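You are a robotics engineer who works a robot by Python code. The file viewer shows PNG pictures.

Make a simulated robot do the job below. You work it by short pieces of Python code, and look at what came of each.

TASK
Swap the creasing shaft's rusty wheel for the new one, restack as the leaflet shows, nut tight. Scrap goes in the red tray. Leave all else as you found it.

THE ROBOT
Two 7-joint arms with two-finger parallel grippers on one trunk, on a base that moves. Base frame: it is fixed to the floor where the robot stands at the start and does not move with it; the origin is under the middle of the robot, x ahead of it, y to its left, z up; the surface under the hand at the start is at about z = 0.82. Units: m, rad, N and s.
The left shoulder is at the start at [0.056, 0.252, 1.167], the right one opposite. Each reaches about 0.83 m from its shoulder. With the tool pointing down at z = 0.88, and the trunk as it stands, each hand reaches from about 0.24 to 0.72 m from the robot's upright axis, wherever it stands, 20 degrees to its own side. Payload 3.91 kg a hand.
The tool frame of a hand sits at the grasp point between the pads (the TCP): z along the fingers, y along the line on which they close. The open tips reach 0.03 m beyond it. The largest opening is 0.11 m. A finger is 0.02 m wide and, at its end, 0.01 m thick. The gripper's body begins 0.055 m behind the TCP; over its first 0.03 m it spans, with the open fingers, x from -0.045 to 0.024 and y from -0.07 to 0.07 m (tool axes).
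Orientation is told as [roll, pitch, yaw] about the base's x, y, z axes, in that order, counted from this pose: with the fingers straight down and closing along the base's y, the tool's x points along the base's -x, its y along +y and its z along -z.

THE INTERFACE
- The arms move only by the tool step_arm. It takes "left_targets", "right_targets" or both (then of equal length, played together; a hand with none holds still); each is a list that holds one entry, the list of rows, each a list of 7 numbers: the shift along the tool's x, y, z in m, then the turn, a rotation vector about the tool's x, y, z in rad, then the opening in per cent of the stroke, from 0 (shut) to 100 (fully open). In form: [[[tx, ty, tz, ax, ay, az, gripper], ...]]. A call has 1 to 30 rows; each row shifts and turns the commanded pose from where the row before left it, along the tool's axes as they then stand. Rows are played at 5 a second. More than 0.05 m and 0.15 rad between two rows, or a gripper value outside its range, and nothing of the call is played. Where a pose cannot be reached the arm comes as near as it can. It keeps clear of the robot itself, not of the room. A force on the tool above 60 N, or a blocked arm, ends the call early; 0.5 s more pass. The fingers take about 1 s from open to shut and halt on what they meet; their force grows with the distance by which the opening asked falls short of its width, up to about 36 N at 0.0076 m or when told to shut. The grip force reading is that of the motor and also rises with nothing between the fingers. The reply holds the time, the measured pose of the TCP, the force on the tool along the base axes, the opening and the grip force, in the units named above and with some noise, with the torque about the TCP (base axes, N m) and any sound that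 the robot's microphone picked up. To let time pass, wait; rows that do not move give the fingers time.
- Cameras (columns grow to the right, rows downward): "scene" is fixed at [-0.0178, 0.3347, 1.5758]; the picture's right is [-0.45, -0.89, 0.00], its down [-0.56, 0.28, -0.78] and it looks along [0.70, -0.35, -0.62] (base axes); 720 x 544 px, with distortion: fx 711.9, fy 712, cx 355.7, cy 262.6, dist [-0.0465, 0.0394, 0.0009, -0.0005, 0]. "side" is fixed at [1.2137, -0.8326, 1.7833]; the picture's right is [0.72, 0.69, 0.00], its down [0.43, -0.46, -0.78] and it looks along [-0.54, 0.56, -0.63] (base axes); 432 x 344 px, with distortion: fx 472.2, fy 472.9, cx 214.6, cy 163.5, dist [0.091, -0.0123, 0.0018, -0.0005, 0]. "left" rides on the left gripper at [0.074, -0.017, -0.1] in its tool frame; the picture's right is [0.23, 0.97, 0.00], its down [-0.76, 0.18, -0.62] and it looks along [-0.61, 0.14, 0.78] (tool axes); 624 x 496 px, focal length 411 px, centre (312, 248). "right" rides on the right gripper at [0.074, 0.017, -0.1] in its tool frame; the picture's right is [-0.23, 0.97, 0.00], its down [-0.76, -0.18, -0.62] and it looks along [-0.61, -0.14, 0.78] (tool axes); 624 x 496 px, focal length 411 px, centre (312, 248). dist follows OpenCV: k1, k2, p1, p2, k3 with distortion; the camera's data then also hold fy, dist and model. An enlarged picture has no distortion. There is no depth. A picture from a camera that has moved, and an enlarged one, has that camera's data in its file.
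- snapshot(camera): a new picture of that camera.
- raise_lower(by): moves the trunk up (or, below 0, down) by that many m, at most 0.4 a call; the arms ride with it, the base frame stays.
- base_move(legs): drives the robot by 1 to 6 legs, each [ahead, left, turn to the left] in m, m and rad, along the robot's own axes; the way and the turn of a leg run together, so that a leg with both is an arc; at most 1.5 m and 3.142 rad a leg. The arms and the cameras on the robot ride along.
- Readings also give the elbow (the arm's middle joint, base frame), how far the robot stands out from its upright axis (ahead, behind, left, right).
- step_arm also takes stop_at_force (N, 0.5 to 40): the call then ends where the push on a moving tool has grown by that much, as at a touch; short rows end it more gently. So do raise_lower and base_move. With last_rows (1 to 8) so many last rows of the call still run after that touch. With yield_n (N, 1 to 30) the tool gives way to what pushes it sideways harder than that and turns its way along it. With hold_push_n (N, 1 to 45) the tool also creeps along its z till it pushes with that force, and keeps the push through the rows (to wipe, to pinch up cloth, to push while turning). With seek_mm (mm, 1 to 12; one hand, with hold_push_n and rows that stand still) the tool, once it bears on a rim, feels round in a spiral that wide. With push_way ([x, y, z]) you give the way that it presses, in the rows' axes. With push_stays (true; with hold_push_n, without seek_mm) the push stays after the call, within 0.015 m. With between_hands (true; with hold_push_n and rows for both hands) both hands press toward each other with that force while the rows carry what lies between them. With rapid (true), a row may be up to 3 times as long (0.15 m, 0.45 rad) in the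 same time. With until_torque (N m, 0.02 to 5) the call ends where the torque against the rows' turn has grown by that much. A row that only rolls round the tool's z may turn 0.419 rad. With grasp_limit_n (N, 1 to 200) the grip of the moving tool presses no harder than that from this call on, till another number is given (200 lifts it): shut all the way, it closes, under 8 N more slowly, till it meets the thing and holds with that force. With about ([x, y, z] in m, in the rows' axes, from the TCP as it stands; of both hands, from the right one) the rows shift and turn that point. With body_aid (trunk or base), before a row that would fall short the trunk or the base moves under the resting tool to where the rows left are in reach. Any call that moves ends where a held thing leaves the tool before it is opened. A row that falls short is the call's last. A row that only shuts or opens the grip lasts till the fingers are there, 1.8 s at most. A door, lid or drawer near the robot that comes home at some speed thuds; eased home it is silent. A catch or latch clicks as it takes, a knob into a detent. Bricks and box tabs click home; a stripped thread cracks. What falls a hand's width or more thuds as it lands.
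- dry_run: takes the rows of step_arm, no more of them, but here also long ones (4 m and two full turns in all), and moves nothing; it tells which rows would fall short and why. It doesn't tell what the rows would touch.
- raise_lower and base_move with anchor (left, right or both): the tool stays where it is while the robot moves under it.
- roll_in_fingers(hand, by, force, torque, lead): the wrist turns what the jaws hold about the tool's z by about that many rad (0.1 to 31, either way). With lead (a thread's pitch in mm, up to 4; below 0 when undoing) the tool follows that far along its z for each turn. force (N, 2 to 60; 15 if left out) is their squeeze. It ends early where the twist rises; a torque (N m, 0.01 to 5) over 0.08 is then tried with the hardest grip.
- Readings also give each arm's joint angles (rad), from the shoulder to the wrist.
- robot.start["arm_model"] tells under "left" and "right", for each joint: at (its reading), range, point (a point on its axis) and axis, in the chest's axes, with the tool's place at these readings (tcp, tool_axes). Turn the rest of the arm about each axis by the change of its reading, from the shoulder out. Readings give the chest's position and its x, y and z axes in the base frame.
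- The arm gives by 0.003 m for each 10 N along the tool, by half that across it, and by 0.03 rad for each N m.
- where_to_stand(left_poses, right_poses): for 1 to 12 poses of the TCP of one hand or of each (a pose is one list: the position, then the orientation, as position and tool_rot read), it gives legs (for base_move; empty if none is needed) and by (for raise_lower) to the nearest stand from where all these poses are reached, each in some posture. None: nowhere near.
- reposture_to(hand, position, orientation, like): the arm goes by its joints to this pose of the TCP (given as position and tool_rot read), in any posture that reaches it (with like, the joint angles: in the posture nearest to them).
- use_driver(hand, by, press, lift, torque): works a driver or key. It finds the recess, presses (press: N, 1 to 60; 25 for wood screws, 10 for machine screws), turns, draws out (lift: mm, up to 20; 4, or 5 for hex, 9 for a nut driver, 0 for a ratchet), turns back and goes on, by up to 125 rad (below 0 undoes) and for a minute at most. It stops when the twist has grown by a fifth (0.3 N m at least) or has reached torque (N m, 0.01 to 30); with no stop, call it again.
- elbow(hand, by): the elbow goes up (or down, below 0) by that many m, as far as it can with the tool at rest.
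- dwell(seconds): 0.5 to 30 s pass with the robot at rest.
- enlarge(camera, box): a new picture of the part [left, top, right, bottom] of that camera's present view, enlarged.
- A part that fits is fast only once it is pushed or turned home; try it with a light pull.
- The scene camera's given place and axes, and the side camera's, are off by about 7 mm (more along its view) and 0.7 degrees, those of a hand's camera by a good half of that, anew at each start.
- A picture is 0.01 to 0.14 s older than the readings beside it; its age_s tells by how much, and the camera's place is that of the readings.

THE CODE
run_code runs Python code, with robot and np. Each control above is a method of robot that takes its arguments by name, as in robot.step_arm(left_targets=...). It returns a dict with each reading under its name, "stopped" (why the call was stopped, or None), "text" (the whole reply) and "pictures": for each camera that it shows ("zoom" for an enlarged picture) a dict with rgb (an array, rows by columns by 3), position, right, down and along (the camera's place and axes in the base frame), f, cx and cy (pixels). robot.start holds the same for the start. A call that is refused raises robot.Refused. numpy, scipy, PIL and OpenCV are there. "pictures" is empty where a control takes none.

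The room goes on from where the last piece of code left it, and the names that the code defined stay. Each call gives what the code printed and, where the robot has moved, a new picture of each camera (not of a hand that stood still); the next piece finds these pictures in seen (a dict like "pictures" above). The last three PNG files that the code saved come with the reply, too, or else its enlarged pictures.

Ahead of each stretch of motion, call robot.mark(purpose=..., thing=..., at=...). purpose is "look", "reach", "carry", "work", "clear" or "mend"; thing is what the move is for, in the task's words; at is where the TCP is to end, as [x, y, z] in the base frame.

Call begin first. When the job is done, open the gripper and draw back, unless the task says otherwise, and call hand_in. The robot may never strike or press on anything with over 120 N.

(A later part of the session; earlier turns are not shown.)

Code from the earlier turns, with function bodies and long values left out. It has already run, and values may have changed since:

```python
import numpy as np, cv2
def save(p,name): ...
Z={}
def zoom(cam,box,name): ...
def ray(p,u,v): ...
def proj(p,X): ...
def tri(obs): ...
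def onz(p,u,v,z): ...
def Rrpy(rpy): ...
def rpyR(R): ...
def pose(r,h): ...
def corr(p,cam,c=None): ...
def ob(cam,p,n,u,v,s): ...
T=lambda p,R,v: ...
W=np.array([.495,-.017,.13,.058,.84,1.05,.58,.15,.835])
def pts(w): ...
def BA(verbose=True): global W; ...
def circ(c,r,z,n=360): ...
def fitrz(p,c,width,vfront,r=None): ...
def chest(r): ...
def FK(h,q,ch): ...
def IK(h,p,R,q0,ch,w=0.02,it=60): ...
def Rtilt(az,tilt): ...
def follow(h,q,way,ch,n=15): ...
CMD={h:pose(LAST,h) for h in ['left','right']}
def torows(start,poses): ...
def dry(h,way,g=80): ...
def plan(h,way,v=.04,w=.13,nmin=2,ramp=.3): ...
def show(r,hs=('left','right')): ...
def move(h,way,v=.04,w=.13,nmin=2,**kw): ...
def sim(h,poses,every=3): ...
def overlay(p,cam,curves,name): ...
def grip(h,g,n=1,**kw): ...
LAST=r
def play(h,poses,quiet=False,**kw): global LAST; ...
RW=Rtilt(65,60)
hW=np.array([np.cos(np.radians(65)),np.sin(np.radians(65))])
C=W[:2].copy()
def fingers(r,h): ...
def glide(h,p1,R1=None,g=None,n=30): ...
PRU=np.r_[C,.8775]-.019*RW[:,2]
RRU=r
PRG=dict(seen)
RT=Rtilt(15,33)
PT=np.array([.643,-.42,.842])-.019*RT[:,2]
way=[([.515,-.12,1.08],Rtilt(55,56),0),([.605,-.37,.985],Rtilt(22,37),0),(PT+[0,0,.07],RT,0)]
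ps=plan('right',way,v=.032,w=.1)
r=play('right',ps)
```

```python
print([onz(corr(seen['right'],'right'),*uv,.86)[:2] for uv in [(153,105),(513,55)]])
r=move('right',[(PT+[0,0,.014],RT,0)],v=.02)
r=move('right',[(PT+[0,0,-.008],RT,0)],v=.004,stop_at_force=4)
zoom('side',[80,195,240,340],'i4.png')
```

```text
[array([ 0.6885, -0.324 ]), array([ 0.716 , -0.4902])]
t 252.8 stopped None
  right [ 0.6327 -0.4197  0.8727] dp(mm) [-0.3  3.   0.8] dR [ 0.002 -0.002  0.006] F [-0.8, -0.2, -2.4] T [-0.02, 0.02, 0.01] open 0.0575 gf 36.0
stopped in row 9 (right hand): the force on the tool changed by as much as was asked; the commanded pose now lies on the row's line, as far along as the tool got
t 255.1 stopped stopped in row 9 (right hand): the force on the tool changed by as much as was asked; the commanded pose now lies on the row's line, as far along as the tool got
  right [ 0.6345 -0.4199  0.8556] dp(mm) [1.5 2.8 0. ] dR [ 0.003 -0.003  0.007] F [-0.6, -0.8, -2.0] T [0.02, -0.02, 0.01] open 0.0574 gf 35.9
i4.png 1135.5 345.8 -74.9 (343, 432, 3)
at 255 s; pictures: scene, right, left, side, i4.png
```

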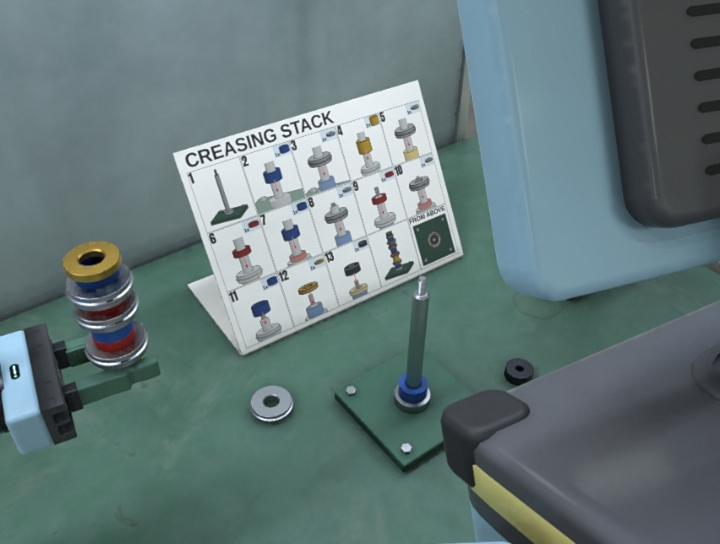

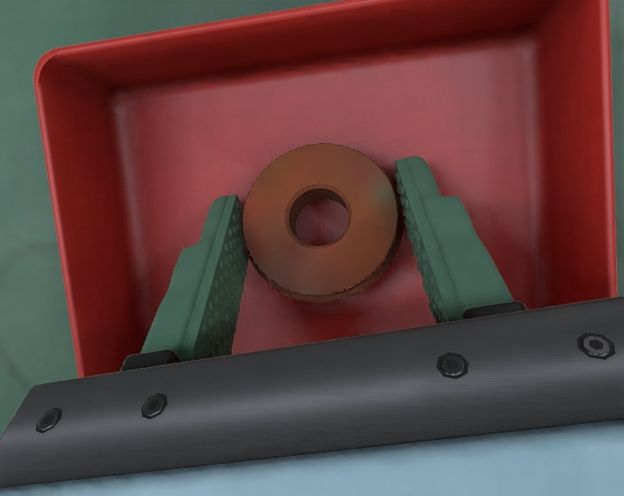

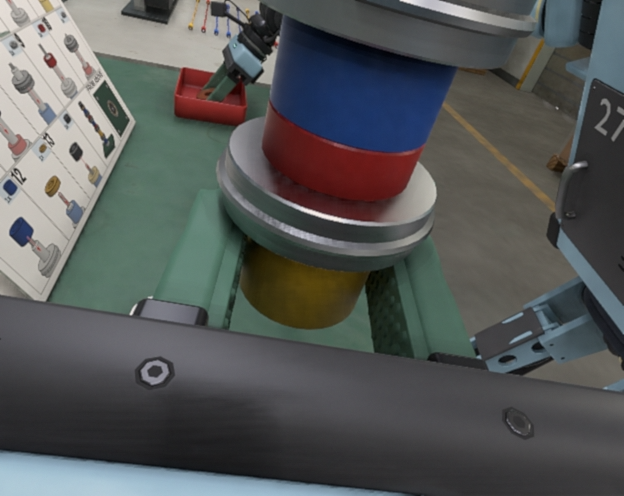

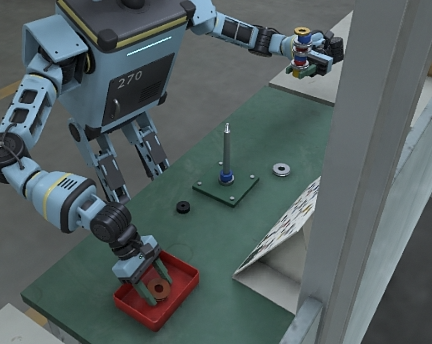

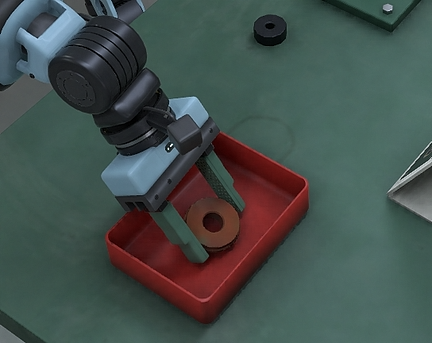

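```python
robot.mark(purpose='clear',thing='rusty wheel',at=[.62,-.42,.93])
r=play('right',[(CMD['right'][0],RT,g) for g in(52,56,64,70)])
CMD['right']=pose(r,'right')
print(r['right_joint angles'])
shaft=np.array([np.r_[C,z] for z in np.linspace(.84,1.046,22)])
def segd(a,b,X):
    d=b-a;t=np.clip((X-a)@d/(d@d),0,1);return np.linalg.norm(X-a-np.outer(t,d),axis=1).min()
def clear(h,q,ch):
    p,R,P,A=FK(h,q,ch);u=(P[4]-P[5])/np.linalg.norm(P[4]-P[5])
    c=[segd(P[5]+.08*u,P[5]+.17*u,shaft)-.062,segd(P[5],P[5]+.08*u,shaft)-.05,segd(P[3],P[4],shaft)-.055,segd(P[5],P[6],shaft)-.048,segd(T(p,R,[-.01,-.05,-.075]),T(p,R,[-.01,.05,-.075]),shaft)-.04]
    return np.array(c)-.01
NW=W[6:8].copy()
def pickpose(az,th):
    R=Rtilt(az,th);hh=np.array([np.cos(np.radians(az)),np.sin(np.radians(az))])
    corner=np.r_[NW+.002*hh,.8215]
    return corner-R@np.array([-.01,0,.03]),R
ch=chest(LAST);rng=np.random.default_rng(0)
for az in [0,10,20,30]:
  for th in [55,60]:
    p,R=pickpose(az,th);sol=[]
    for k in range(25):
        q0=np.array([1.7,-.1,-1.8,1.4,-2.6,1.1,1.6])+rng.normal(0,.45,7)
        q,e=IK('right',p,R,q0,ch)
        if e<5e-4: sol.append((FK('right',q,ch)[2][3][2],clear('right',q,ch).min(),q))
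    sol.sort(key=lambda a:a[0])
    print(az,th,[(round(a[0],2),round(a[1],3)) for a in sol[::max(1,len(sol)//5)]], sol[0][2].round(2) if sol else None,sol[-1][2].round(2) if sol else None)
```

```text
t 256.6 stopped None
  right [ 0.6343 -0.4195  0.8556] dp(mm) [1.3 3.2 0. ] dR [ 0.001 -0.004  0.007] F [-0.3, 0.7, 1.2] T [-0.01, -0.02, 0.02] open 0.0772 gf 0.0
[1.494, 1.007, -1.265, 1.356, -1.847, 0.817, 0.084]
0 55 [(np.float64(1.04), np.float64(0.032)), (np.float64(1.04), np.float64(0.032)), (np.float64(1.05), np.float64(0.03)), (np.float64(1.09), np.float64(0.027)), (np.float64(1.12), np.float64(0.031))] [ 1.61 -0.25 -1.78  1.15 -2.86  1.35  1.72] [ 1.94 -0.4  -2.26  1.15 -2.41  1.17  2.07]
0 60 [(np.float64(1.05), np.float64(0.036)), (np.float64(1.05), np.float64(0.036)), (np.float64(1.05), np.float64(0.035)), (np.float64(1.06), np.float64(0.034)), (np.float64(1.11), np.float64(0.038))] [ 1.66 -0.28 -1.92  1.15 -2.86  1.36  1.86] [ 1.89 -0.4  -2.26  1.15 -2.53  1.24  2.11]
10 55 [(np.float64(1.05), np.float64(0.022)), (np.float64(1.05), np.float64(0.022)), (np.float64(1.05), np.float64(0.022)), (np.float64(1.08), np.float64(0.019)), (np.float64(1.13), np.float64(0.019))] [ 1.65 -0.16 -1.82  1.27 -2.86  1.22  1.67] [ 2.06 -0.4  -2.4   1.27 -2.42  0.98  2.17]
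10 60 [(np.float64(1.07), np.float64(0.025)), (np.float64(1.07), np.float64(0.025)), (np.float64(1.07), np.float64(0.025)), (np.float64(1.07), np.float64(0.025)), (np.float64(1.1), np.float64(0.024))] [ 1.74 -0.2  -2.    1.28 -2.86  1.22  1.87] [ 2.03 -0.4  -2.41  1.28 -2.54  1.06  2.24]
20 55 [(np.float64(1.06), np.float64(0.012)), (np.float64(1.06), np.float64(0.012)), (np.float64(1.06), np.float64(0.012)), (np.float64(1.07), np.float64(0.01)), (np.float64(1.15), np.float64(0.01))] [ 1.68 -0.08 -1.85  1.35 -2.86  1.07  1.6 ] [ 2.15 -0.4  -2.51  1.35 -2.54  0.8   2.28]
20 60 [(np.float64(1.1), np.float64(0.015)), (np.float64(1.1), np.float64(0.015)), (np.float64(1.1), np.float64(0.015)), (np.float64(1.1), np.float64(0.015)), (np.float64(1.12), np.float64(0.015))] [ 1.84 -0.16 -2.12  1.37 -2.86  1.04  1.93] [ 2.12 -0.4  -2.52  1.37 -2.66  0.89  2.37]
30 55 [(np.float64(1.06), np.float64(-0.0)), (np.float64(1.06), np.float64(-0.0)), (np.float64(1.08), np.float64(-0.001)), (np.float64(1.11), np.float64(-0.003)), (np.float64(1.14), np.float64(-0.002))] [ 1.7  -0.   -1.85  1.4  -2.86  0.9   1.5 ] [ 2.18 -0.37 -2.57  1.4  -2.75  0.66  2.38]
30 60 [] None None
at 257 s; pictures: scene, right, left, side
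```

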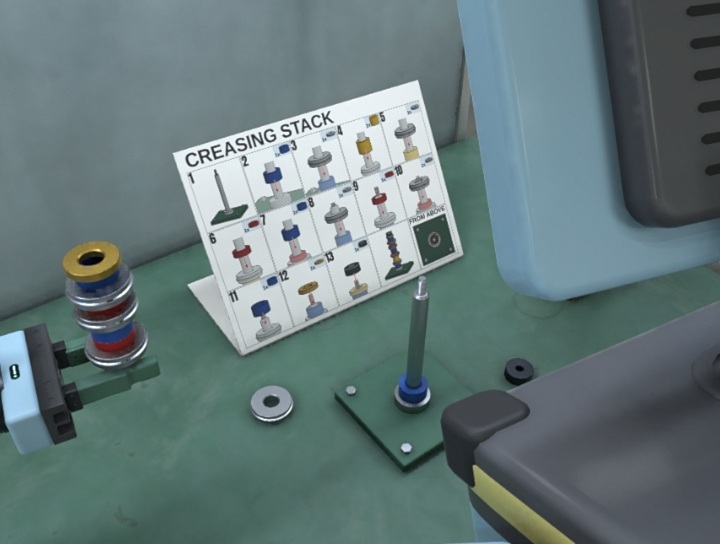

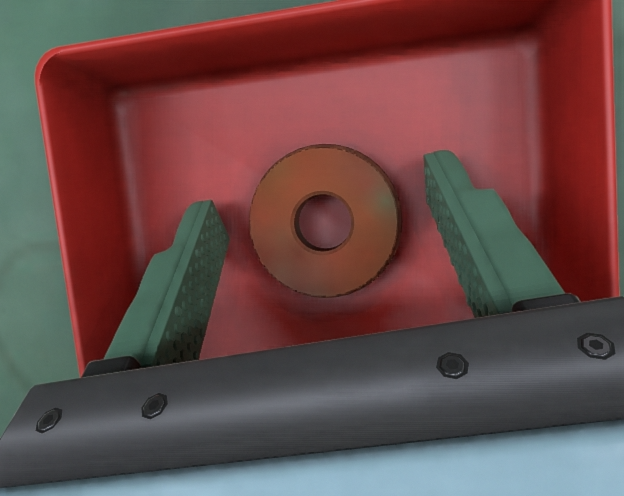

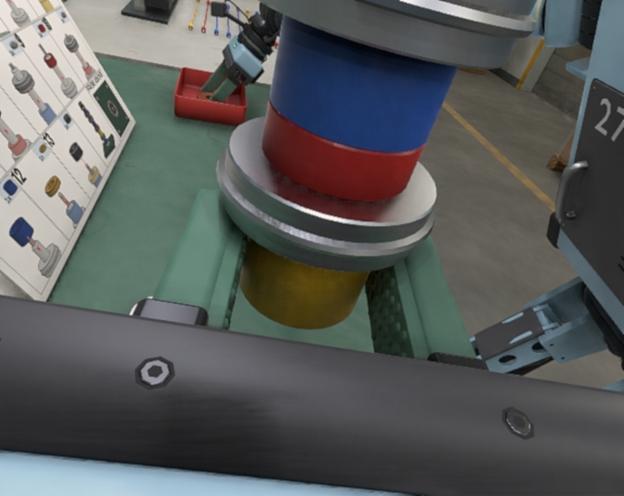

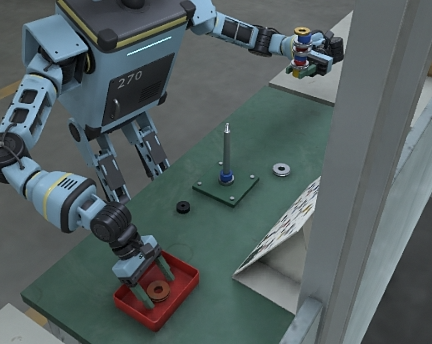

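```python
def sim2(h,poses,every=3,q=None):
    q=LAST[h+'_joint angles'] if q is None else q;ch=chest(LAST)
    for i,(p,R,g) in enumerate(poses):
        q,e=IK(h,p,R,q,ch);P=FK(h,q,ch)[2]
        if i%every==0 or i==len(poses)-1: print(i,p.round(3),'q',q.round(2),'e%.3f'%e,'elb',P[3].round(2),'clr',clear(h,q,ch).round(3))
    return q
for az,th in [(0,58),(-8,58),(5,58)]:
    PP,RP=pickpose(az,th);print(az,th,PP)
    way=[([.615,-.41,.93],RT,70),([.575,-.2,1.08],Rtilt(15,48),70),([.565,0,1.10],Rtilt(10,55),70),([.56,.125,1.06],Rtilt(az,th),70),(PP+[0,0,.12],RP,70),(PP,RP,70)]
    ps=plan('right',way,v=.04,w=.1);print(len(ps))
    if az==0: sim2('right',ps,2)
    else: sim2('right',ps,100)
    print(robot.dry_run(right_targets=[torows(CMD['right'],ps[:30])])['text'])
```

```text
0 58 [0.5587 0.1504 0.8459]
26
0 [ 0.633 -0.419  0.862] q [ 1.5   1.02 -1.26  1.38 -1.85  0.83  0.1 ] e0.000 elb [ 0.24 -0.52  1.08] clr [0.386 0.373 0.458 0.37  0.326]
2 [ 0.62  -0.414  0.913] q [ 1.57  1.08 -1.24  1.51 -1.86  0.94  0.17] e0.000 elb [ 0.23 -0.53  1.1 ] clr [0.387 0.366 0.468 0.362 0.318]
4 [ 0.602 -0.38   0.98 ] q [ 1.65  1.13 -1.21  1.7  -1.89  1.06  0.32] e0.000 elb [ 0.22 -0.54  1.12] clr [0.374 0.342 0.469 0.33  0.282]
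6 [ 0.59  -0.32   1.029] q [ 1.71  1.1  -1.18  1.88 -1.99  1.13  0.54] e0.000 elb [ 0.23 -0.54  1.13] clr [0.342 0.3   0.449 0.28  0.224]
8 [ 0.58  -0.251  1.065] q [ 1.76  1.   -1.18  2.01 -2.12  1.21  0.75] e0.000 elb [ 0.26 -0.52  1.13] clr [0.298 0.253 0.412 0.226 0.163]
10 [ 0.573 -0.176  1.084] q [ 1.8   0.83 -1.2   2.06 -2.26  1.31  0.94] e0.000 elb [ 0.3  -0.48  1.13] clr [0.243 0.201 0.355 0.167 0.1  ]
12 [ 0.569 -0.098  1.095] q [ 1.84  0.61 -1.24  2.04 -2.4   1.44  1.11] e0.000 elb [ 0.34 -0.42  1.13] clr [0.182 0.154 0.284 0.113 0.049]
14 [ 0.566 -0.02   1.1  ] q [ 1.88  0.37 -1.3   1.94 -2.51  1.55  1.25] e0.000 elb [ 0.38 -0.35  1.14] clr [0.127 0.125 0.209 0.081 0.039]
16 [0.563 0.058 1.092] q [ 1.91  0.12 -1.38  1.75 -2.61  1.64  1.39] e0.000 elb [ 0.39 -0.26  1.14] clr [0.088 0.1   0.134 0.084 0.031]
18 [0.56  0.127 1.057] q [ 1.89 -0.13 -1.49  1.5  -2.7   1.66  1.52] e0.000 elb [ 0.38 -0.18  1.13] clr [0.059 0.092 0.076 0.114 0.053]
20 [0.559 0.149 0.983] q [ 1.81 -0.2  -1.62  1.38 -2.76  1.56  1.62] e0.000 elb [ 0.37 -0.16  1.1 ] clr [0.031 0.074 0.047 0.115 0.066]
22 [0.559 0.15  0.904] q [ 1.73 -0.23 -1.78  1.28 -2.81  1.45  1.74] e0.000 elb [ 0.36 -0.15  1.07] clr [0.026 0.071 0.041 0.116 0.067]
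24 [0.559 0.15  0.852] q [ 1.67 -0.27 -1.88  1.17 -2.83  1.36  1.82] e0.000 elb [ 0.35 -0.14  1.06] clr [0.032 0.075 0.045 0.116 0.067]
25 [0.559 0.15  0.846] q [ 1.66 -0.27 -1.9   1.15 -2.83  1.35  1.83] e0.000 elb [ 0.35 -0.14  1.05] clr [0.033 0.075 0.046 0.116 0.067]
every row is in reach
-8 58 [0.5589 0.1529 0.8459]
26
0 [ 0.633 -0.419  0.862] q [ 1.5   1.02 -1.26  1.38 -1.85  0.83  0.1 ] e0.000 elb [ 0.24 -0.52  1.08] clr [0.386 0.373 0.458 0.37  0.326]
25 [0.559 0.153 0.846] q [ 1.63 -0.35 -1.87  1.02 -2.81  1.43  1.85] e0.000 elb [ 0.34 -0.11  1.05] clr [0.044 0.095 0.051 0.133 0.08 ]
right hand would fall short: row 24, 25, 26 (row 24: the arm would meet the robot's body; short by 0.01 m and 0.0 rad; the last pose is in reach with the trunk moved by -0.05 m; with body_aid the robot looks for a place from which the rows are in reach)
5 58 [0.5588 0.1488 0.8459]
26
0 [ 0.633 -0.419  0.862] q [ 1.5   1.02 -1.26  1.38 -1.85  0.83  0.1 ] e0.000 elb [ 0.24 -0.52  1.08] clr [0.386 0.373 0.458 0.37  0.326]
25 [0.559 0.149 0.846] q [ 1.68 -0.22 -1.91  1.22 -2.84  1.29  1.81] e0.000 elb [ 0.36 -0.15  1.06] clr [0.028 0.063 0.046 0.104 0.059]
every row is in reach
at 257 s; pictures: scene, side
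```

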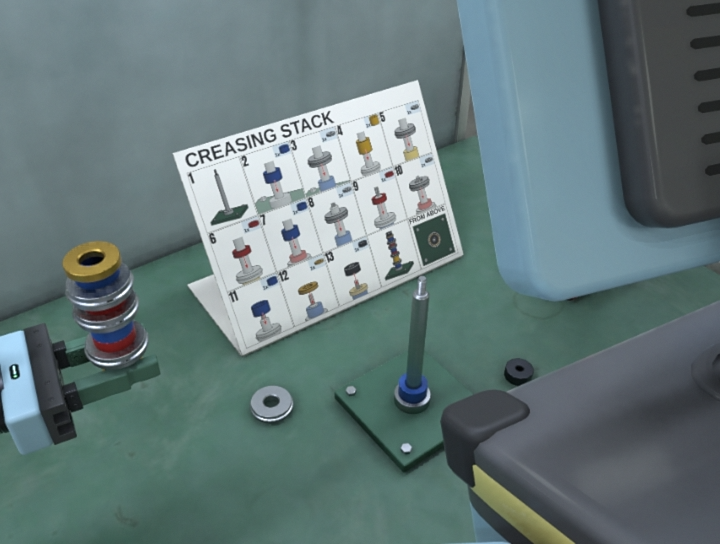

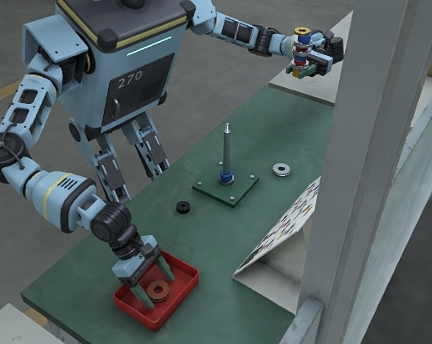

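```python
PP,RP=pickpose(0,58)
robot.mark(purpose='reach',thing='new wheel',at=[float(v) for v in PP])
way=[([.615,-.41,.93],RT,70),([.578,-.2,1.09],Rtilt(15,48),70),([.565,0,1.112],Rtilt(10,55),70),([.557,.13,1.07],RP,70),([.555,.15,1.005],RP,70)]
ps=plan('right',way,v=.034,w=.1);print(len(ps))
print(robot.dry_run(right_targets=[torows(CMD['right'],ps)])['text'])
r=play('right',ps);show(r,('left',));print(r['right_joint angles'],r['right_elbow'],r['chest position'],clear('right',r['right_joint angles'],chest(r)))
zoom('side',[130,40,330,210],'i4.png')
```

```text
26
every row is in reach
t 262.2 stopped None
  right [0.5588 0.1483 1.0047] dp(mm) [ 3.8 -1.7 -0.3] dR [-0.001  0.005 -0.003] F [0.0, -0.4, 0.3] T [0.01, -0.02, 0.03] open 0.0773 gf 0.1
t 262.2 stopped None
  left [0.4872 0.3205 1.0801] dp(mm) [ 2.2  0.5 -1.9] dR [-0.002 -0.    -0.004] F [-0.1, 0.2, -9.4] T [0.0, -0.01, 0.0] open 0.0363 gf 36.1
[1.969, -0.201, -1.716, 1.401, -2.581, 1.525, 1.709] [0.3766, -0.1574, 1.1492] [0.04, 0.0011, 1.1696] [0.0492 0.0846 0.0661 0.1171 0.0657]
i4.png 958.2 185.0 248.9 (343, 432, 3)
at 262 s; pictures: scene, right, left, side, i4.png
```

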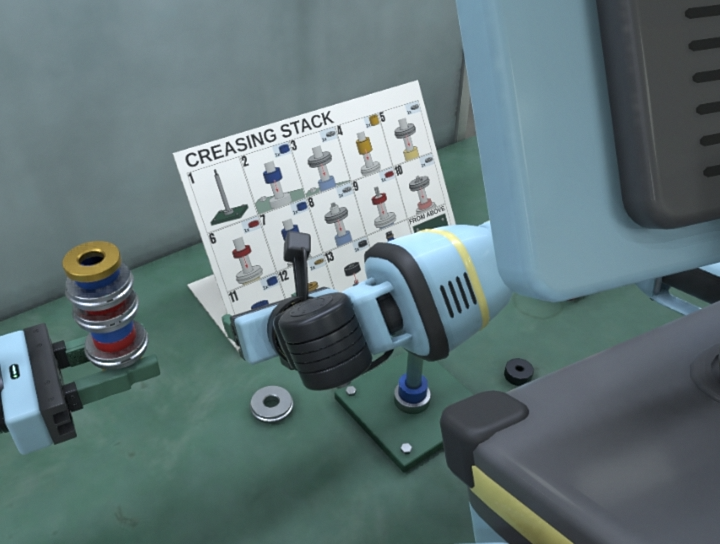

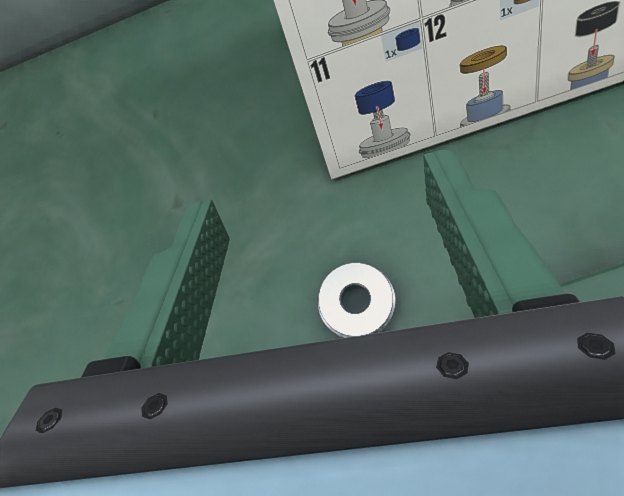

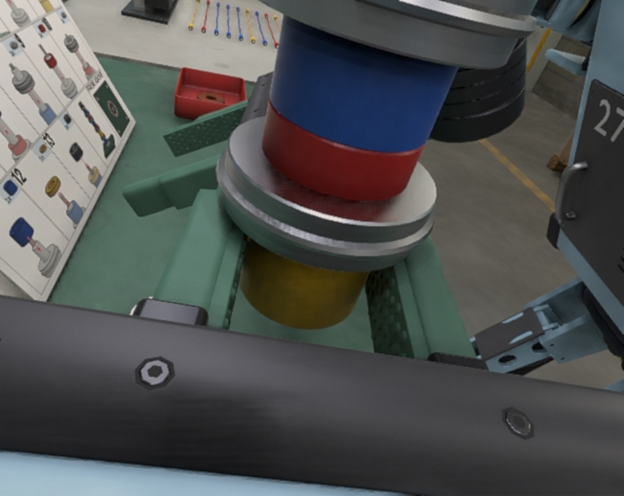

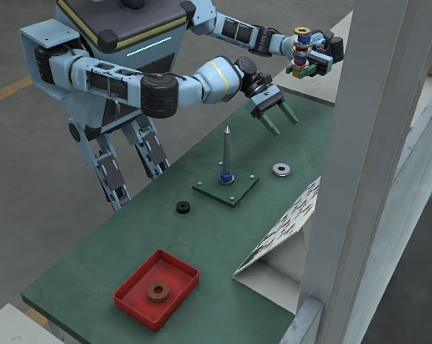

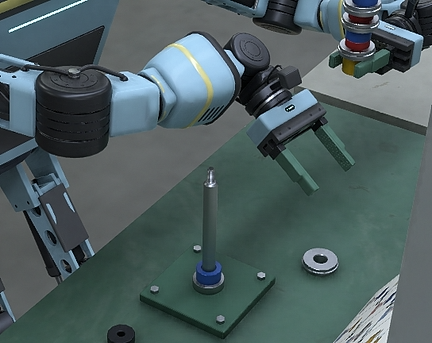

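```python
def sph(p,cam,c,rad):
    o=corr(p,cam)['position'];d=c-o;d/=np.linalg.norm(d);a=np.cross(d,[0,0,1]);a/=np.linalg.norm(a);b=np.cross(d,a);t=np.linspace(0,2*np.pi,60)
    return c+rad*(np.outer(np.cos(t),a)+np.outer(np.sin(t),b))
p,R,P,A=FK('right',LAST['right_joint angles'],chest(LAST));u=(P[4]-P[5])/np.linalg.norm(P[4]-P[5]);print(p,LAST['right_position'])
for pic,cam,nm in [(seen['scene'],'scene','o1.png'),(Z['i4.png'],'side','o2.png')]:
    overlay(pic,cam,[sph(pic,cam,P[5]+s*u,rad) for s,rad in[(0,.05),(.08,.062),(.125,.062),(.17,.062)]]+[sph(pic,cam,P[3],.055),sph(pic,cam,P[4],.055)],nm)
print(onz(corr(seen['right'],'right'),355.5,298.5,.834),NW)
```

```text
[0.5588 0.1491 1.0034] [0.5588, 0.1483, 1.0047]
[0.5747 0.15   0.834 ] [0.5768 0.1504]
at 262 s; pictures: o1.png, o2.png
```

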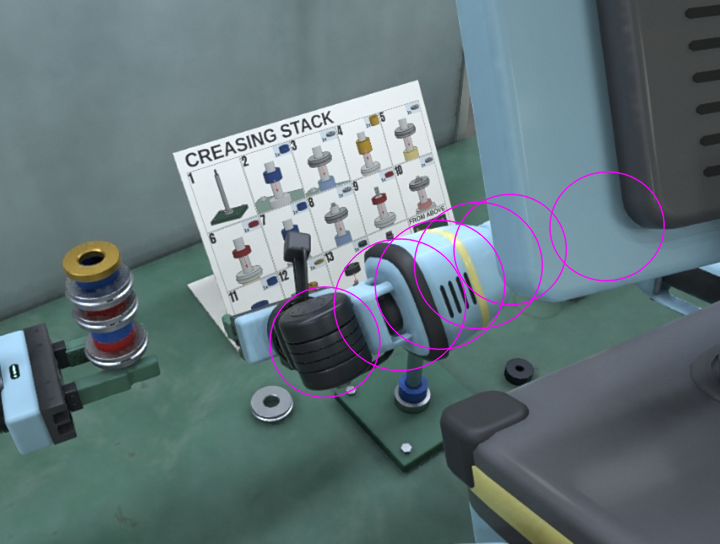

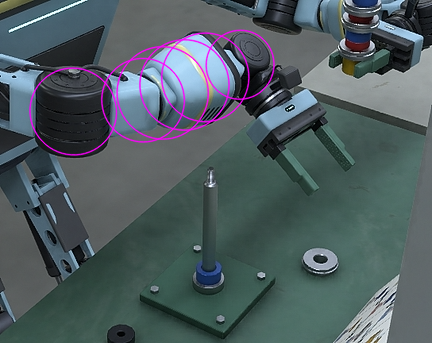

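```python
NW=np.array([.5757,.1502]);PP,RP=pickpose(0,58)
CMD['right']=(pose(LAST,'right')[0],CMD['right'][1])
ps=plan('right',[(PP+[-.002,0,.018],RP,68)],v=.022)
print(robot.dry_run(right_targets=[torows(CMD['right'],ps+[(PP-[0,0,.003],RP,68)])])['text'])
r=play('right',ps);show(r,('left',));print(r['right_joint angles'],r['right_elbow'],r['chest position'],clear('right',r['right_joint angles'],chest(r)))
zoom('side',[225,120,325,200],'i4.png');zoom('right',[190,120,460,335],'i5.png')
```

```text
every row is in reach
t 264.6 stopped None
  right [0.5558 0.1501 0.8656] dp(mm) [ 0.2 -0.1  1.7] dR [-0.003  0.008 -0.004] F [0.0, -0.7, 0.2] T [-0.01, -0.01, 0.0] open 0.0752 gf 0.1
t 264.6 stopped None
  left [0.4872 0.3205 1.0798] dp(mm) [ 2.2  0.5 -2.2] dR [-0.002  0.001 -0.001] F [0.0, -0.5, -9.1] T [0.01, -0.05, -0.03] open 0.0363 gf 36.1
[1.731, -0.269, -1.915, 1.204, -2.758, 1.374, 1.847] [0.3559, -0.1383, 1.0742] [0.0393, 0.0004, 1.1712] [0.03   0.0755 0.0418 0.1167 0.0671]
i4.png 2028.6 -42.6 186.5 (343, 432, 3)
i5.png 947.5 282.0 295.3 (496, 624, 3)
at 265 s; pictures: scene, right, left, side, i4.png, i5.png
```

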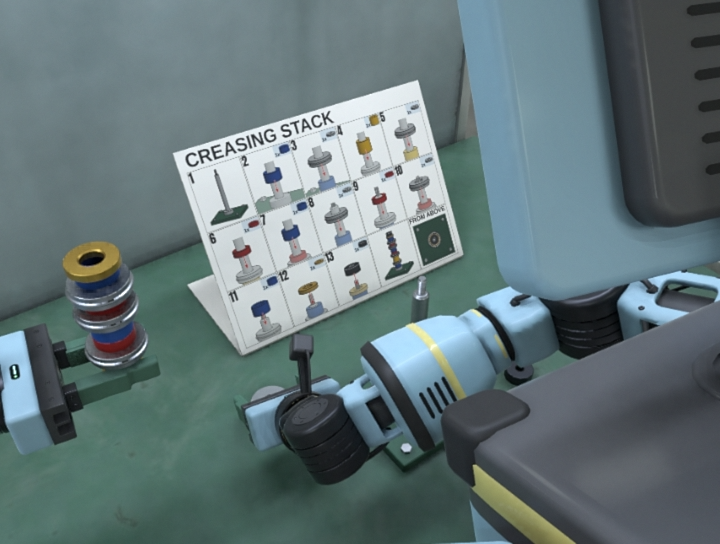

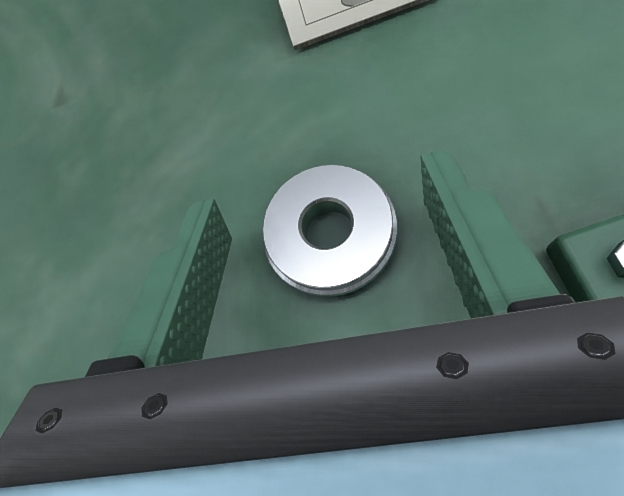

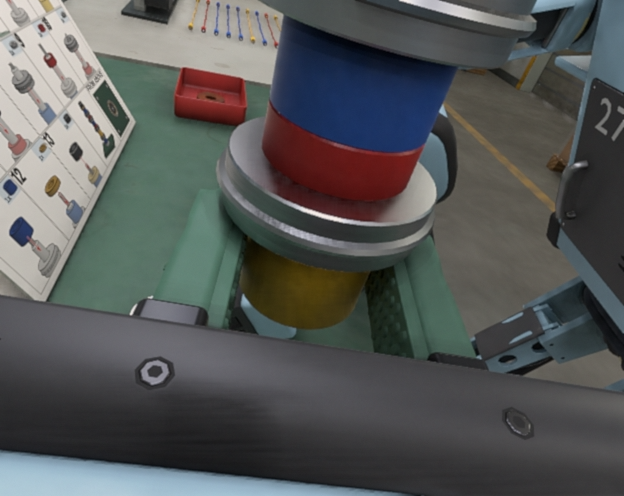

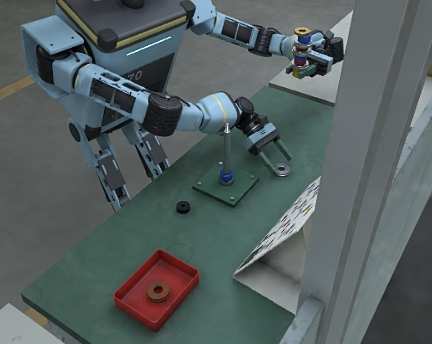

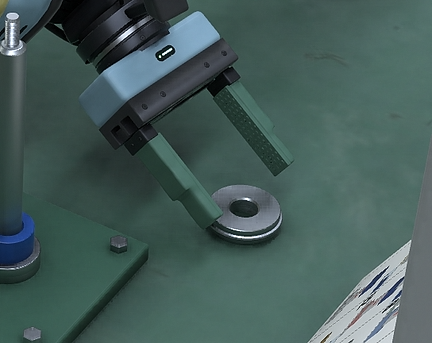

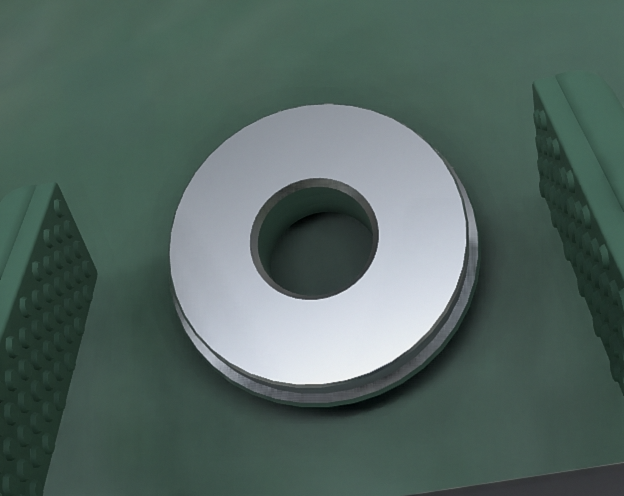

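```python
I5=corr(Z['i5.png'],'right');X=onz(I5,314.5,238.5,.834);print(X)
NW=(X[:2]*2+NW)/3;PP,RP=pickpose(0,58);print(PP)
CMD['right']=(pose(LAST,'right')[0],CMD['right'][1])
r=move('right',[(PP-[0,0,.0005],RP,64)],v=.004,stop_at_force=3)
p,R=pose(r,'right');print('corner',T(p,R,[-.01,.035,.03]),T(p,R,[-.01,-.035,.03]))
zoom('side',[245,140,317,197],'i4.png');zoom('right',[190,120,460,335],'i5.png')
```

```text
[0.574  0.1514 0.834 ]
[0.5564 0.151  0.8459]
t 266.5 stopped None
  right [0.5559 0.1511 0.8431] dp(mm) [-0.5  0.1 -2.3] dR [ 0.003  0.003 -0.005] F [1.6, -1.7, 2.0] T [-0.12, -0.07, 0.02] open 0.0711 gf 0.7
corner [0.5758 0.1161 0.8185] [0.5761 0.1861 0.8188]
i4.png 2845.3 -183.0 141.5 (343, 432, 3)
i5.png 947.5 282.0 295.3 (496, 624, 3)
at 267 s; pictures: scene, right, left, side, i4.png, i5.png
```

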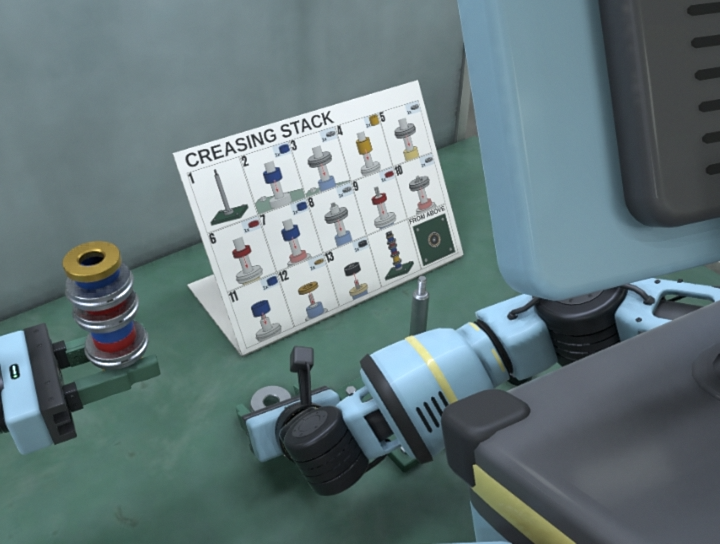

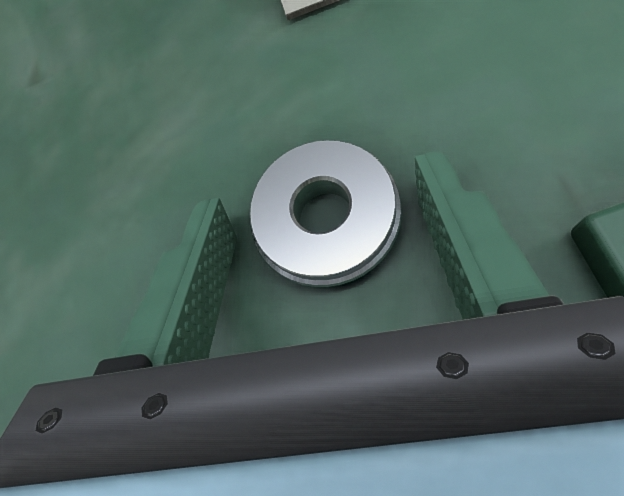

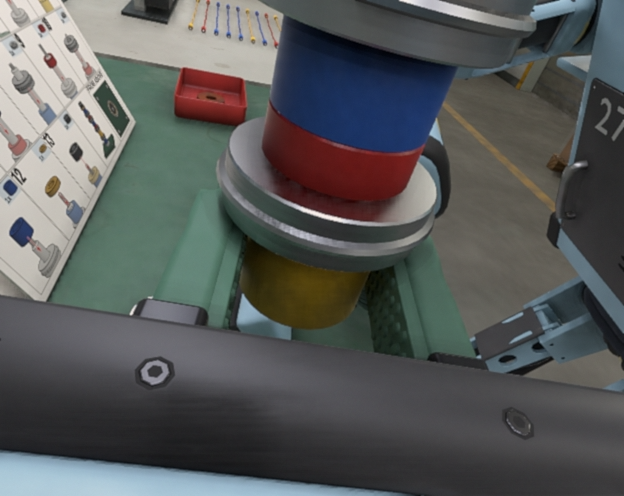

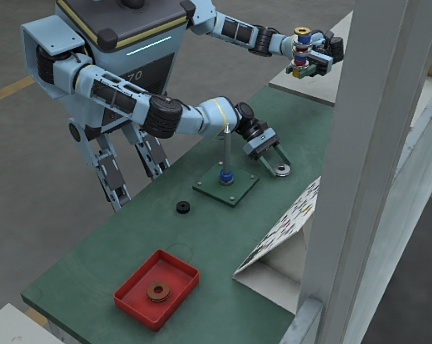

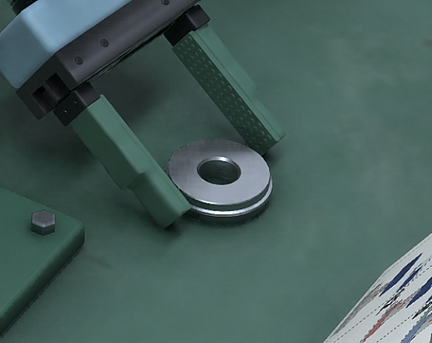

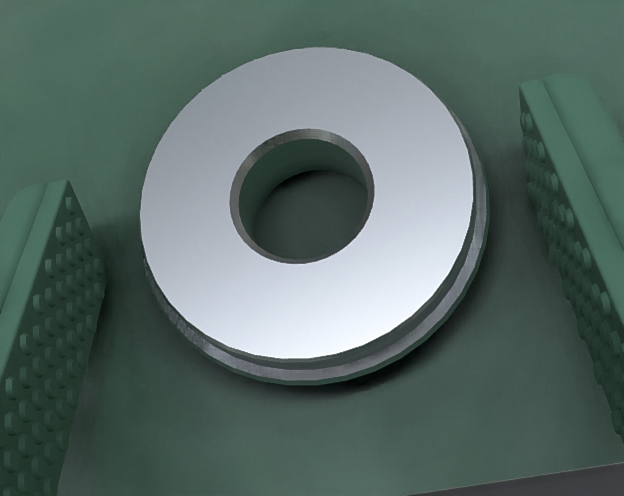

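```python
I5=corr(Z['i5.png'],'right');X=onz(I5,302,196,.8335);print(X,R.T@(X-[0,0,.007]-p))
P1=CMD['right'][0]+[.001,0,.001]
r=play('right',[(P1,RP,g) for g in(58,53,0,0,0,0)],grasp_limit_n=200);print(r.get('right_mean force'))
RNG=r
zoom('right',[190,120,460,335],'i5.png')
```

```text
[0.5766 0.1507 0.8335] [-0.003   0.0003  0.0263]
t 267.8 stopped None
  right [0.5563 0.1512 0.8429] dp(mm) [-1.1  0.2 -3.5] dR [ 0.     0.001 -0.007] F [0.0, -0.5, 1.2] T [0.04, -0.02, -0.01] open 0.0573 gf 35.6
[-1.03, -0.49, 1.73]
i5.png 947.5 282.0 295.3 (496, 624, 3)
at 268 s; pictures: scene, right, left, side, i5.png
```

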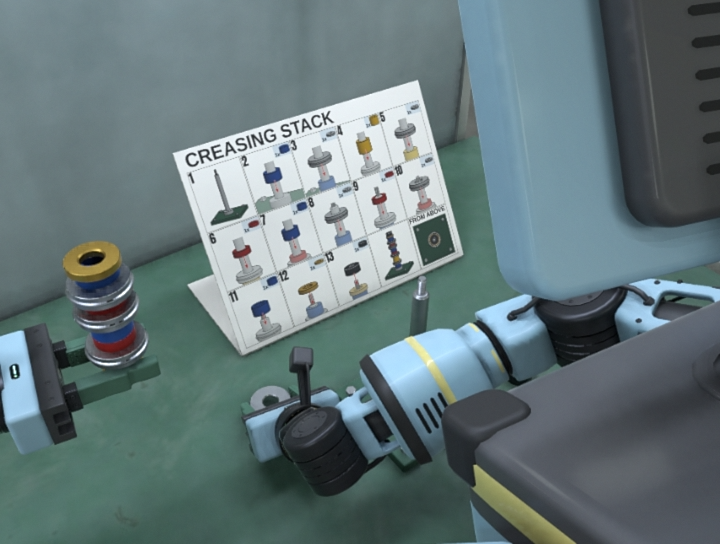

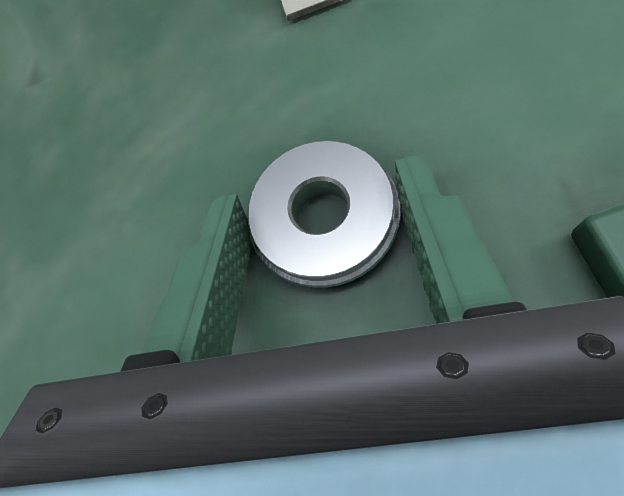

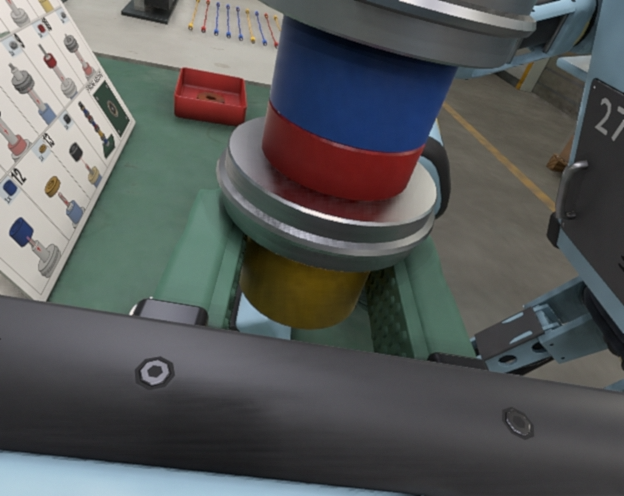

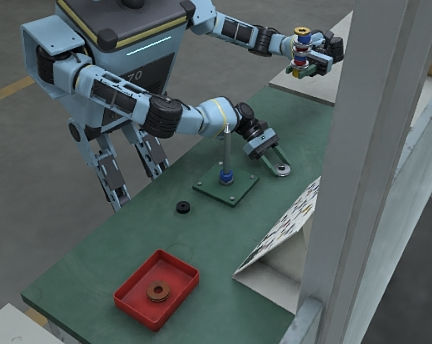

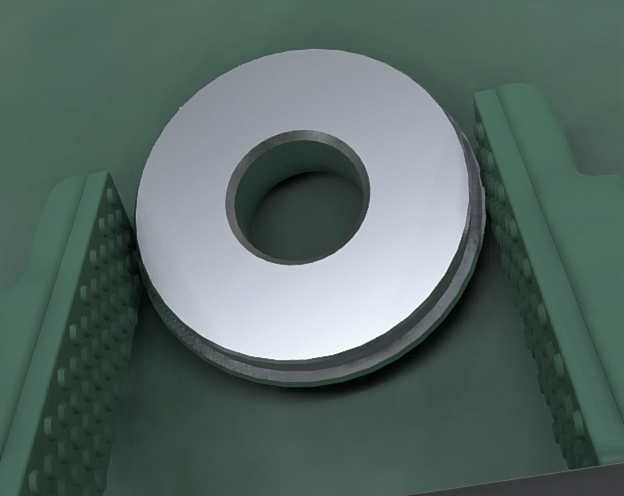

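```python
p,R=pose(RNG,'right');I5=corr(Z['i5.png'],'right');X=onz(I5,297.5,197.5,.8335);WT=R.T@(X-[0,0,.007]-p);print(WT);PN0=Z['i5.png']
UPT=R.T@np.array([0,0,1.])
RW2=Rtilt(60,58)
PA=np.r_[C,1.066]-RW2@WT;print(PA)
robot.mark(purpose='carry',thing='new wheel',at=[float(PA[0]),float(PA[1]),.894])
CMD['right']=(p+[0,0,.001],CMD['right'][1])
way=[([.555,.151,.92],RP,0),([.555,.149,1.02],RP,0),([.548,.115,1.098],Rtilt(10,58),0),([.505,.015,1.104],Rtilt(45,58),0),(PA+[0,0,.008],RW2,0)]
ps=plan('right',way,v=.028,w=.1);print(len(ps));sim2('right',ps,2)
print(robot.dry_run(right_targets=[torows(CMD['right'],ps)])['text'])
r=play('right',ps[:]);show(r,('left',));print(r['right_joint angles'],r['right_elbow'])
zoom('scene',[370,200,510,320],'i3.png');zoom('side',[180,80,270,152],'i4.png');zoom('right',[190,120,460,335],'i5.png')
```

```text
[-0.0035 -0.0008  0.0253]
[ 0.4835 -0.0337  1.0824]
22
0 [0.556 0.151 0.848] q [ 1.7  -0.28 -1.93  1.17 -2.79  1.35  1.86] e0.000 elb [ 0.35 -0.13  1.06] clr [0.033 0.077 0.045 0.117 0.068]
2 [0.555 0.151 0.884] q [ 1.75 -0.25 -1.87  1.25 -2.76  1.41  1.81] e0.000 elb [ 0.36 -0.14  1.08] clr [0.028 0.075 0.041 0.117 0.068]
4 [0.555 0.151 0.938] q [ 1.81 -0.22 -1.77  1.34 -2.72  1.49  1.74] e0.000 elb [ 0.37 -0.15  1.1 ] clr [0.027 0.072 0.042 0.117 0.067]
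6 [0.555 0.15  0.992] q [ 1.88 -0.2  -1.67  1.4  -2.68  1.55  1.67] e0.000 elb [ 0.38 -0.16  1.12] clr [0.04  0.08  0.055 0.117 0.066]
8 [0.554 0.145 1.045] q [ 1.95 -0.17 -1.58  1.46 -2.63  1.6   1.59] e0.000 elb [ 0.38 -0.17  1.15] clr [0.063 0.098 0.078 0.124 0.064]
10 [0.55  0.122 1.093] q [ 2.   -0.04 -1.49  1.62 -2.57  1.58  1.48] e0.000 elb [ 0.39 -0.21  1.17] clr [0.093 0.114 0.115 0.122 0.062]
12 [0.539 0.089 1.101] q [ 1.99  0.14 -1.45  1.83 -2.53  1.45  1.36] e0.000 elb [ 0.39 -0.27  1.17] clr [0.106 0.118 0.153 0.099 0.044]
14 [0.525 0.059 1.103] q [ 1.97  0.32 -1.42  1.98 -2.47  1.29  1.21] e0.000 elb [ 0.38 -0.33  1.16] clr [0.124 0.129 0.198 0.088 0.038]
16 [0.511 0.028 1.104] q [ 1.95  0.49 -1.39  2.08 -2.35  1.1   1.02] e0.000 elb [ 0.37 -0.38  1.16] clr [0.155 0.139 0.247 0.092 0.043]
18 [ 0.496 -0.007  1.1  ] q [ 1.94  0.66 -1.39  2.14 -2.16  0.89  0.76] e0.000 elb [ 0.34 -0.43  1.15] clr [0.192 0.157 0.3   0.106 0.054]
20 [ 0.485 -0.031  1.091] q [ 1.94  0.77 -1.41  2.16 -1.98  0.76  0.52] e0.000 elb [ 0.32 -0.46  1.15] clr [0.216 0.17  0.333 0.118 0.065]
21 [ 0.484 -0.034  1.09 ] q [ 1.94  0.79 -1.41  2.16 -1.95  0.75  0.49] e0.000 elb [ 0.31 -0.47  1.15] clr [0.219 0.172 0.337 0.119 0.066]
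every row is in reach
t 272.6 stopped None
  right [ 0.4835 -0.0324  1.0899] dp(mm) [-0.   1.3 -0.5] dR [ 0.003  0.006 -0.008] F [0.3, 0.4, -2.8] T [-0.08, 0.04, -0.01] open 0.0573 gf 36.0
t 272.6 stopped None
  left [0.4873 0.3205 1.0797] dp(mm) [ 2.3  0.5 -2.3] dR [-0.002  0.    -0.004] F [-0.2, 0.1, -9.7] T [0.02, 0.0, 0.03] open 0.0363 gf 36.1
[2.105, 0.789, -1.62, 2.161, -1.97, 0.623, 0.59] [0.3109, -0.4642, 1.1932]
i3.png 3233.9 -24.2 285.0 (546, 720, 3)
i4.png 2257.9 166.3 398.0 (343, 432, 3)
i5.png 947.5 282.0 295.3 (496, 624, 3)
at 273 s; pictures: scene, right, left, side, i3.png, i4.png, i5.png
```

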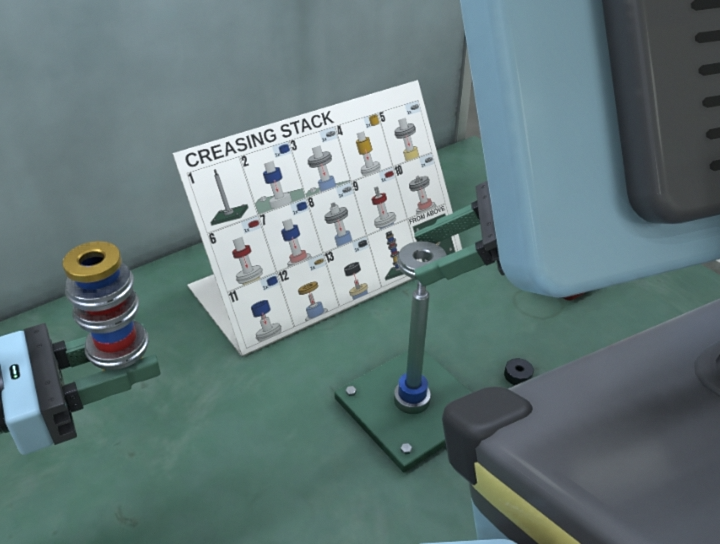

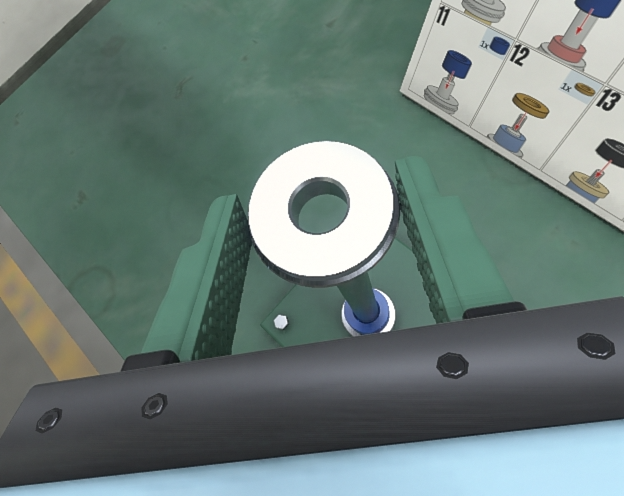

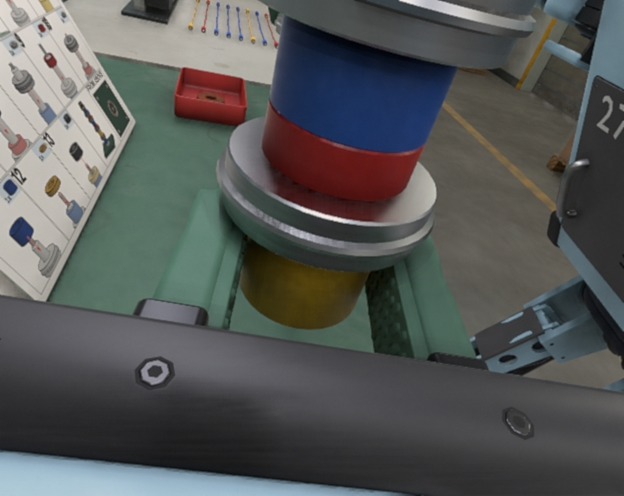

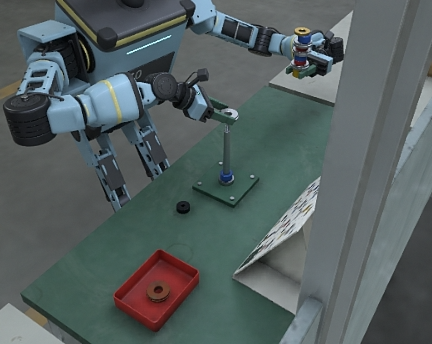

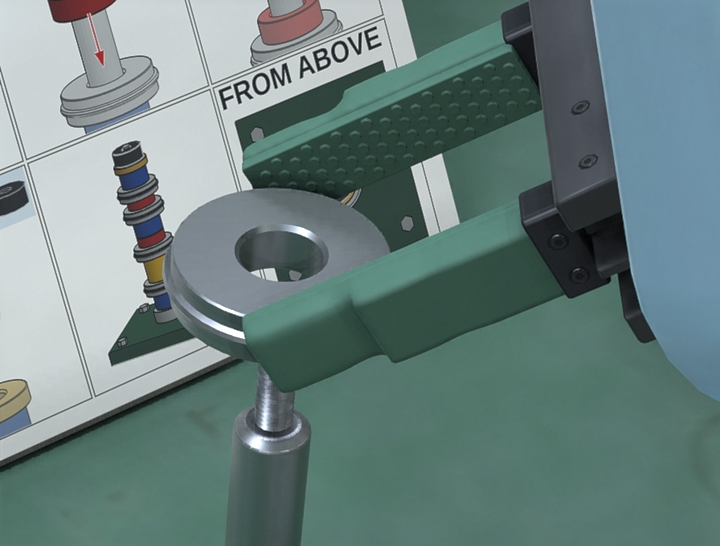

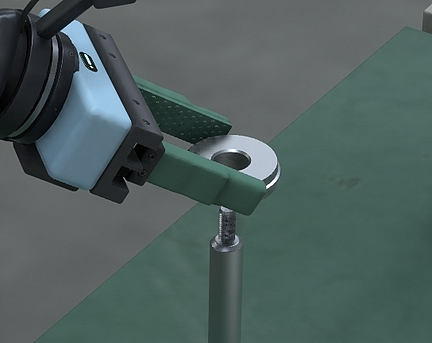

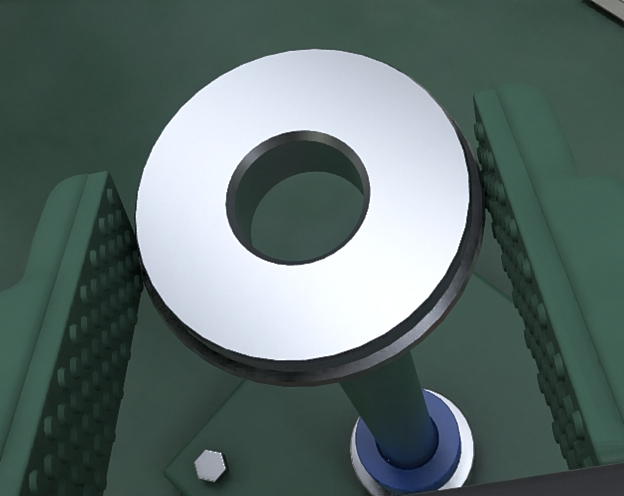

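```python
a=corr(Z['i3.png'],'scene');b=corr(Z['i4.png'],'side')
p,R=pose(LAST,'right');Xw=T(p,R,WT)+[0,0,.007]
print('by hand',Xw,'tri',tri([(a,281.5,253.5),(b,231,160)]))
print(onz(a,281.5,253.5,Xw[2]),onz(b,231,160,Xw[2]))
print('tip',tri([(corr(Z['a1.png'],'scene'),372,112),(corr(Z['b3.png'],'side'),204.5,37.5)]),C)
print('wheel up',R@UPT)
# the rusty wheel's centre while it sat on the shaft, by the same camera
p0,R0_=pose(RRU,'right');print('rusty',onz(corr(PRG['right'],'right'),319,213,.884))
```

```text
by hand [ 0.4926 -0.0151  1.0805] tri (array([ 0.4935, -0.015 ,  1.0786]), [0.2, 0.2])
[ 0.4913 -0.0137  1.0805] [ 0.4956 -0.0171  1.0805]
tip (array([ 0.4929, -0.0163,  1.0458]), [0.0, 0.0]) [ 0.4926 -0.0163]
wheel up [ 0.005  -0.0041  1.    ]
rusty [ 0.4928 -0.0174  0.884 ]
at 273 s; pictures: none, as the robot has not moved
```

```python
CMD['right']=(p,R)
PB=np.r_[C+[-.0001,0],1.045]-RW2@WT
r=move('right',[(PB,RW2,0),(PB-[0,0,.055],RW2,0)],v=.004,stop_at_force=8)
p,R=pose(r,'right');print('wheel',T(p,R,WT))
zoom('scene',[360,250,500,370],'i3.png');zoom('right',[190,120,460,335],'i5.png')
```

```text
t 277.6 stopped None
  right [ 0.4823 -0.0346  1.0086] dp(mm) [-1.1 -0.9  2.2] dR [-0.003 -0.001  0.   ] F [-1.3, 0.6, -2.3] T [0.0, 0.07, 0.01] open 0.0573 gf 35.6
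wheel [ 0.4914 -0.0173  0.9922]
i3.png 3231.6 21.6 57.5 (546, 720, 3)
i5.png 947.5 282.0 295.3 (496, 624, 3)
at 278 s; pictures: scene, right, left, side, i3.png, i5.png
```

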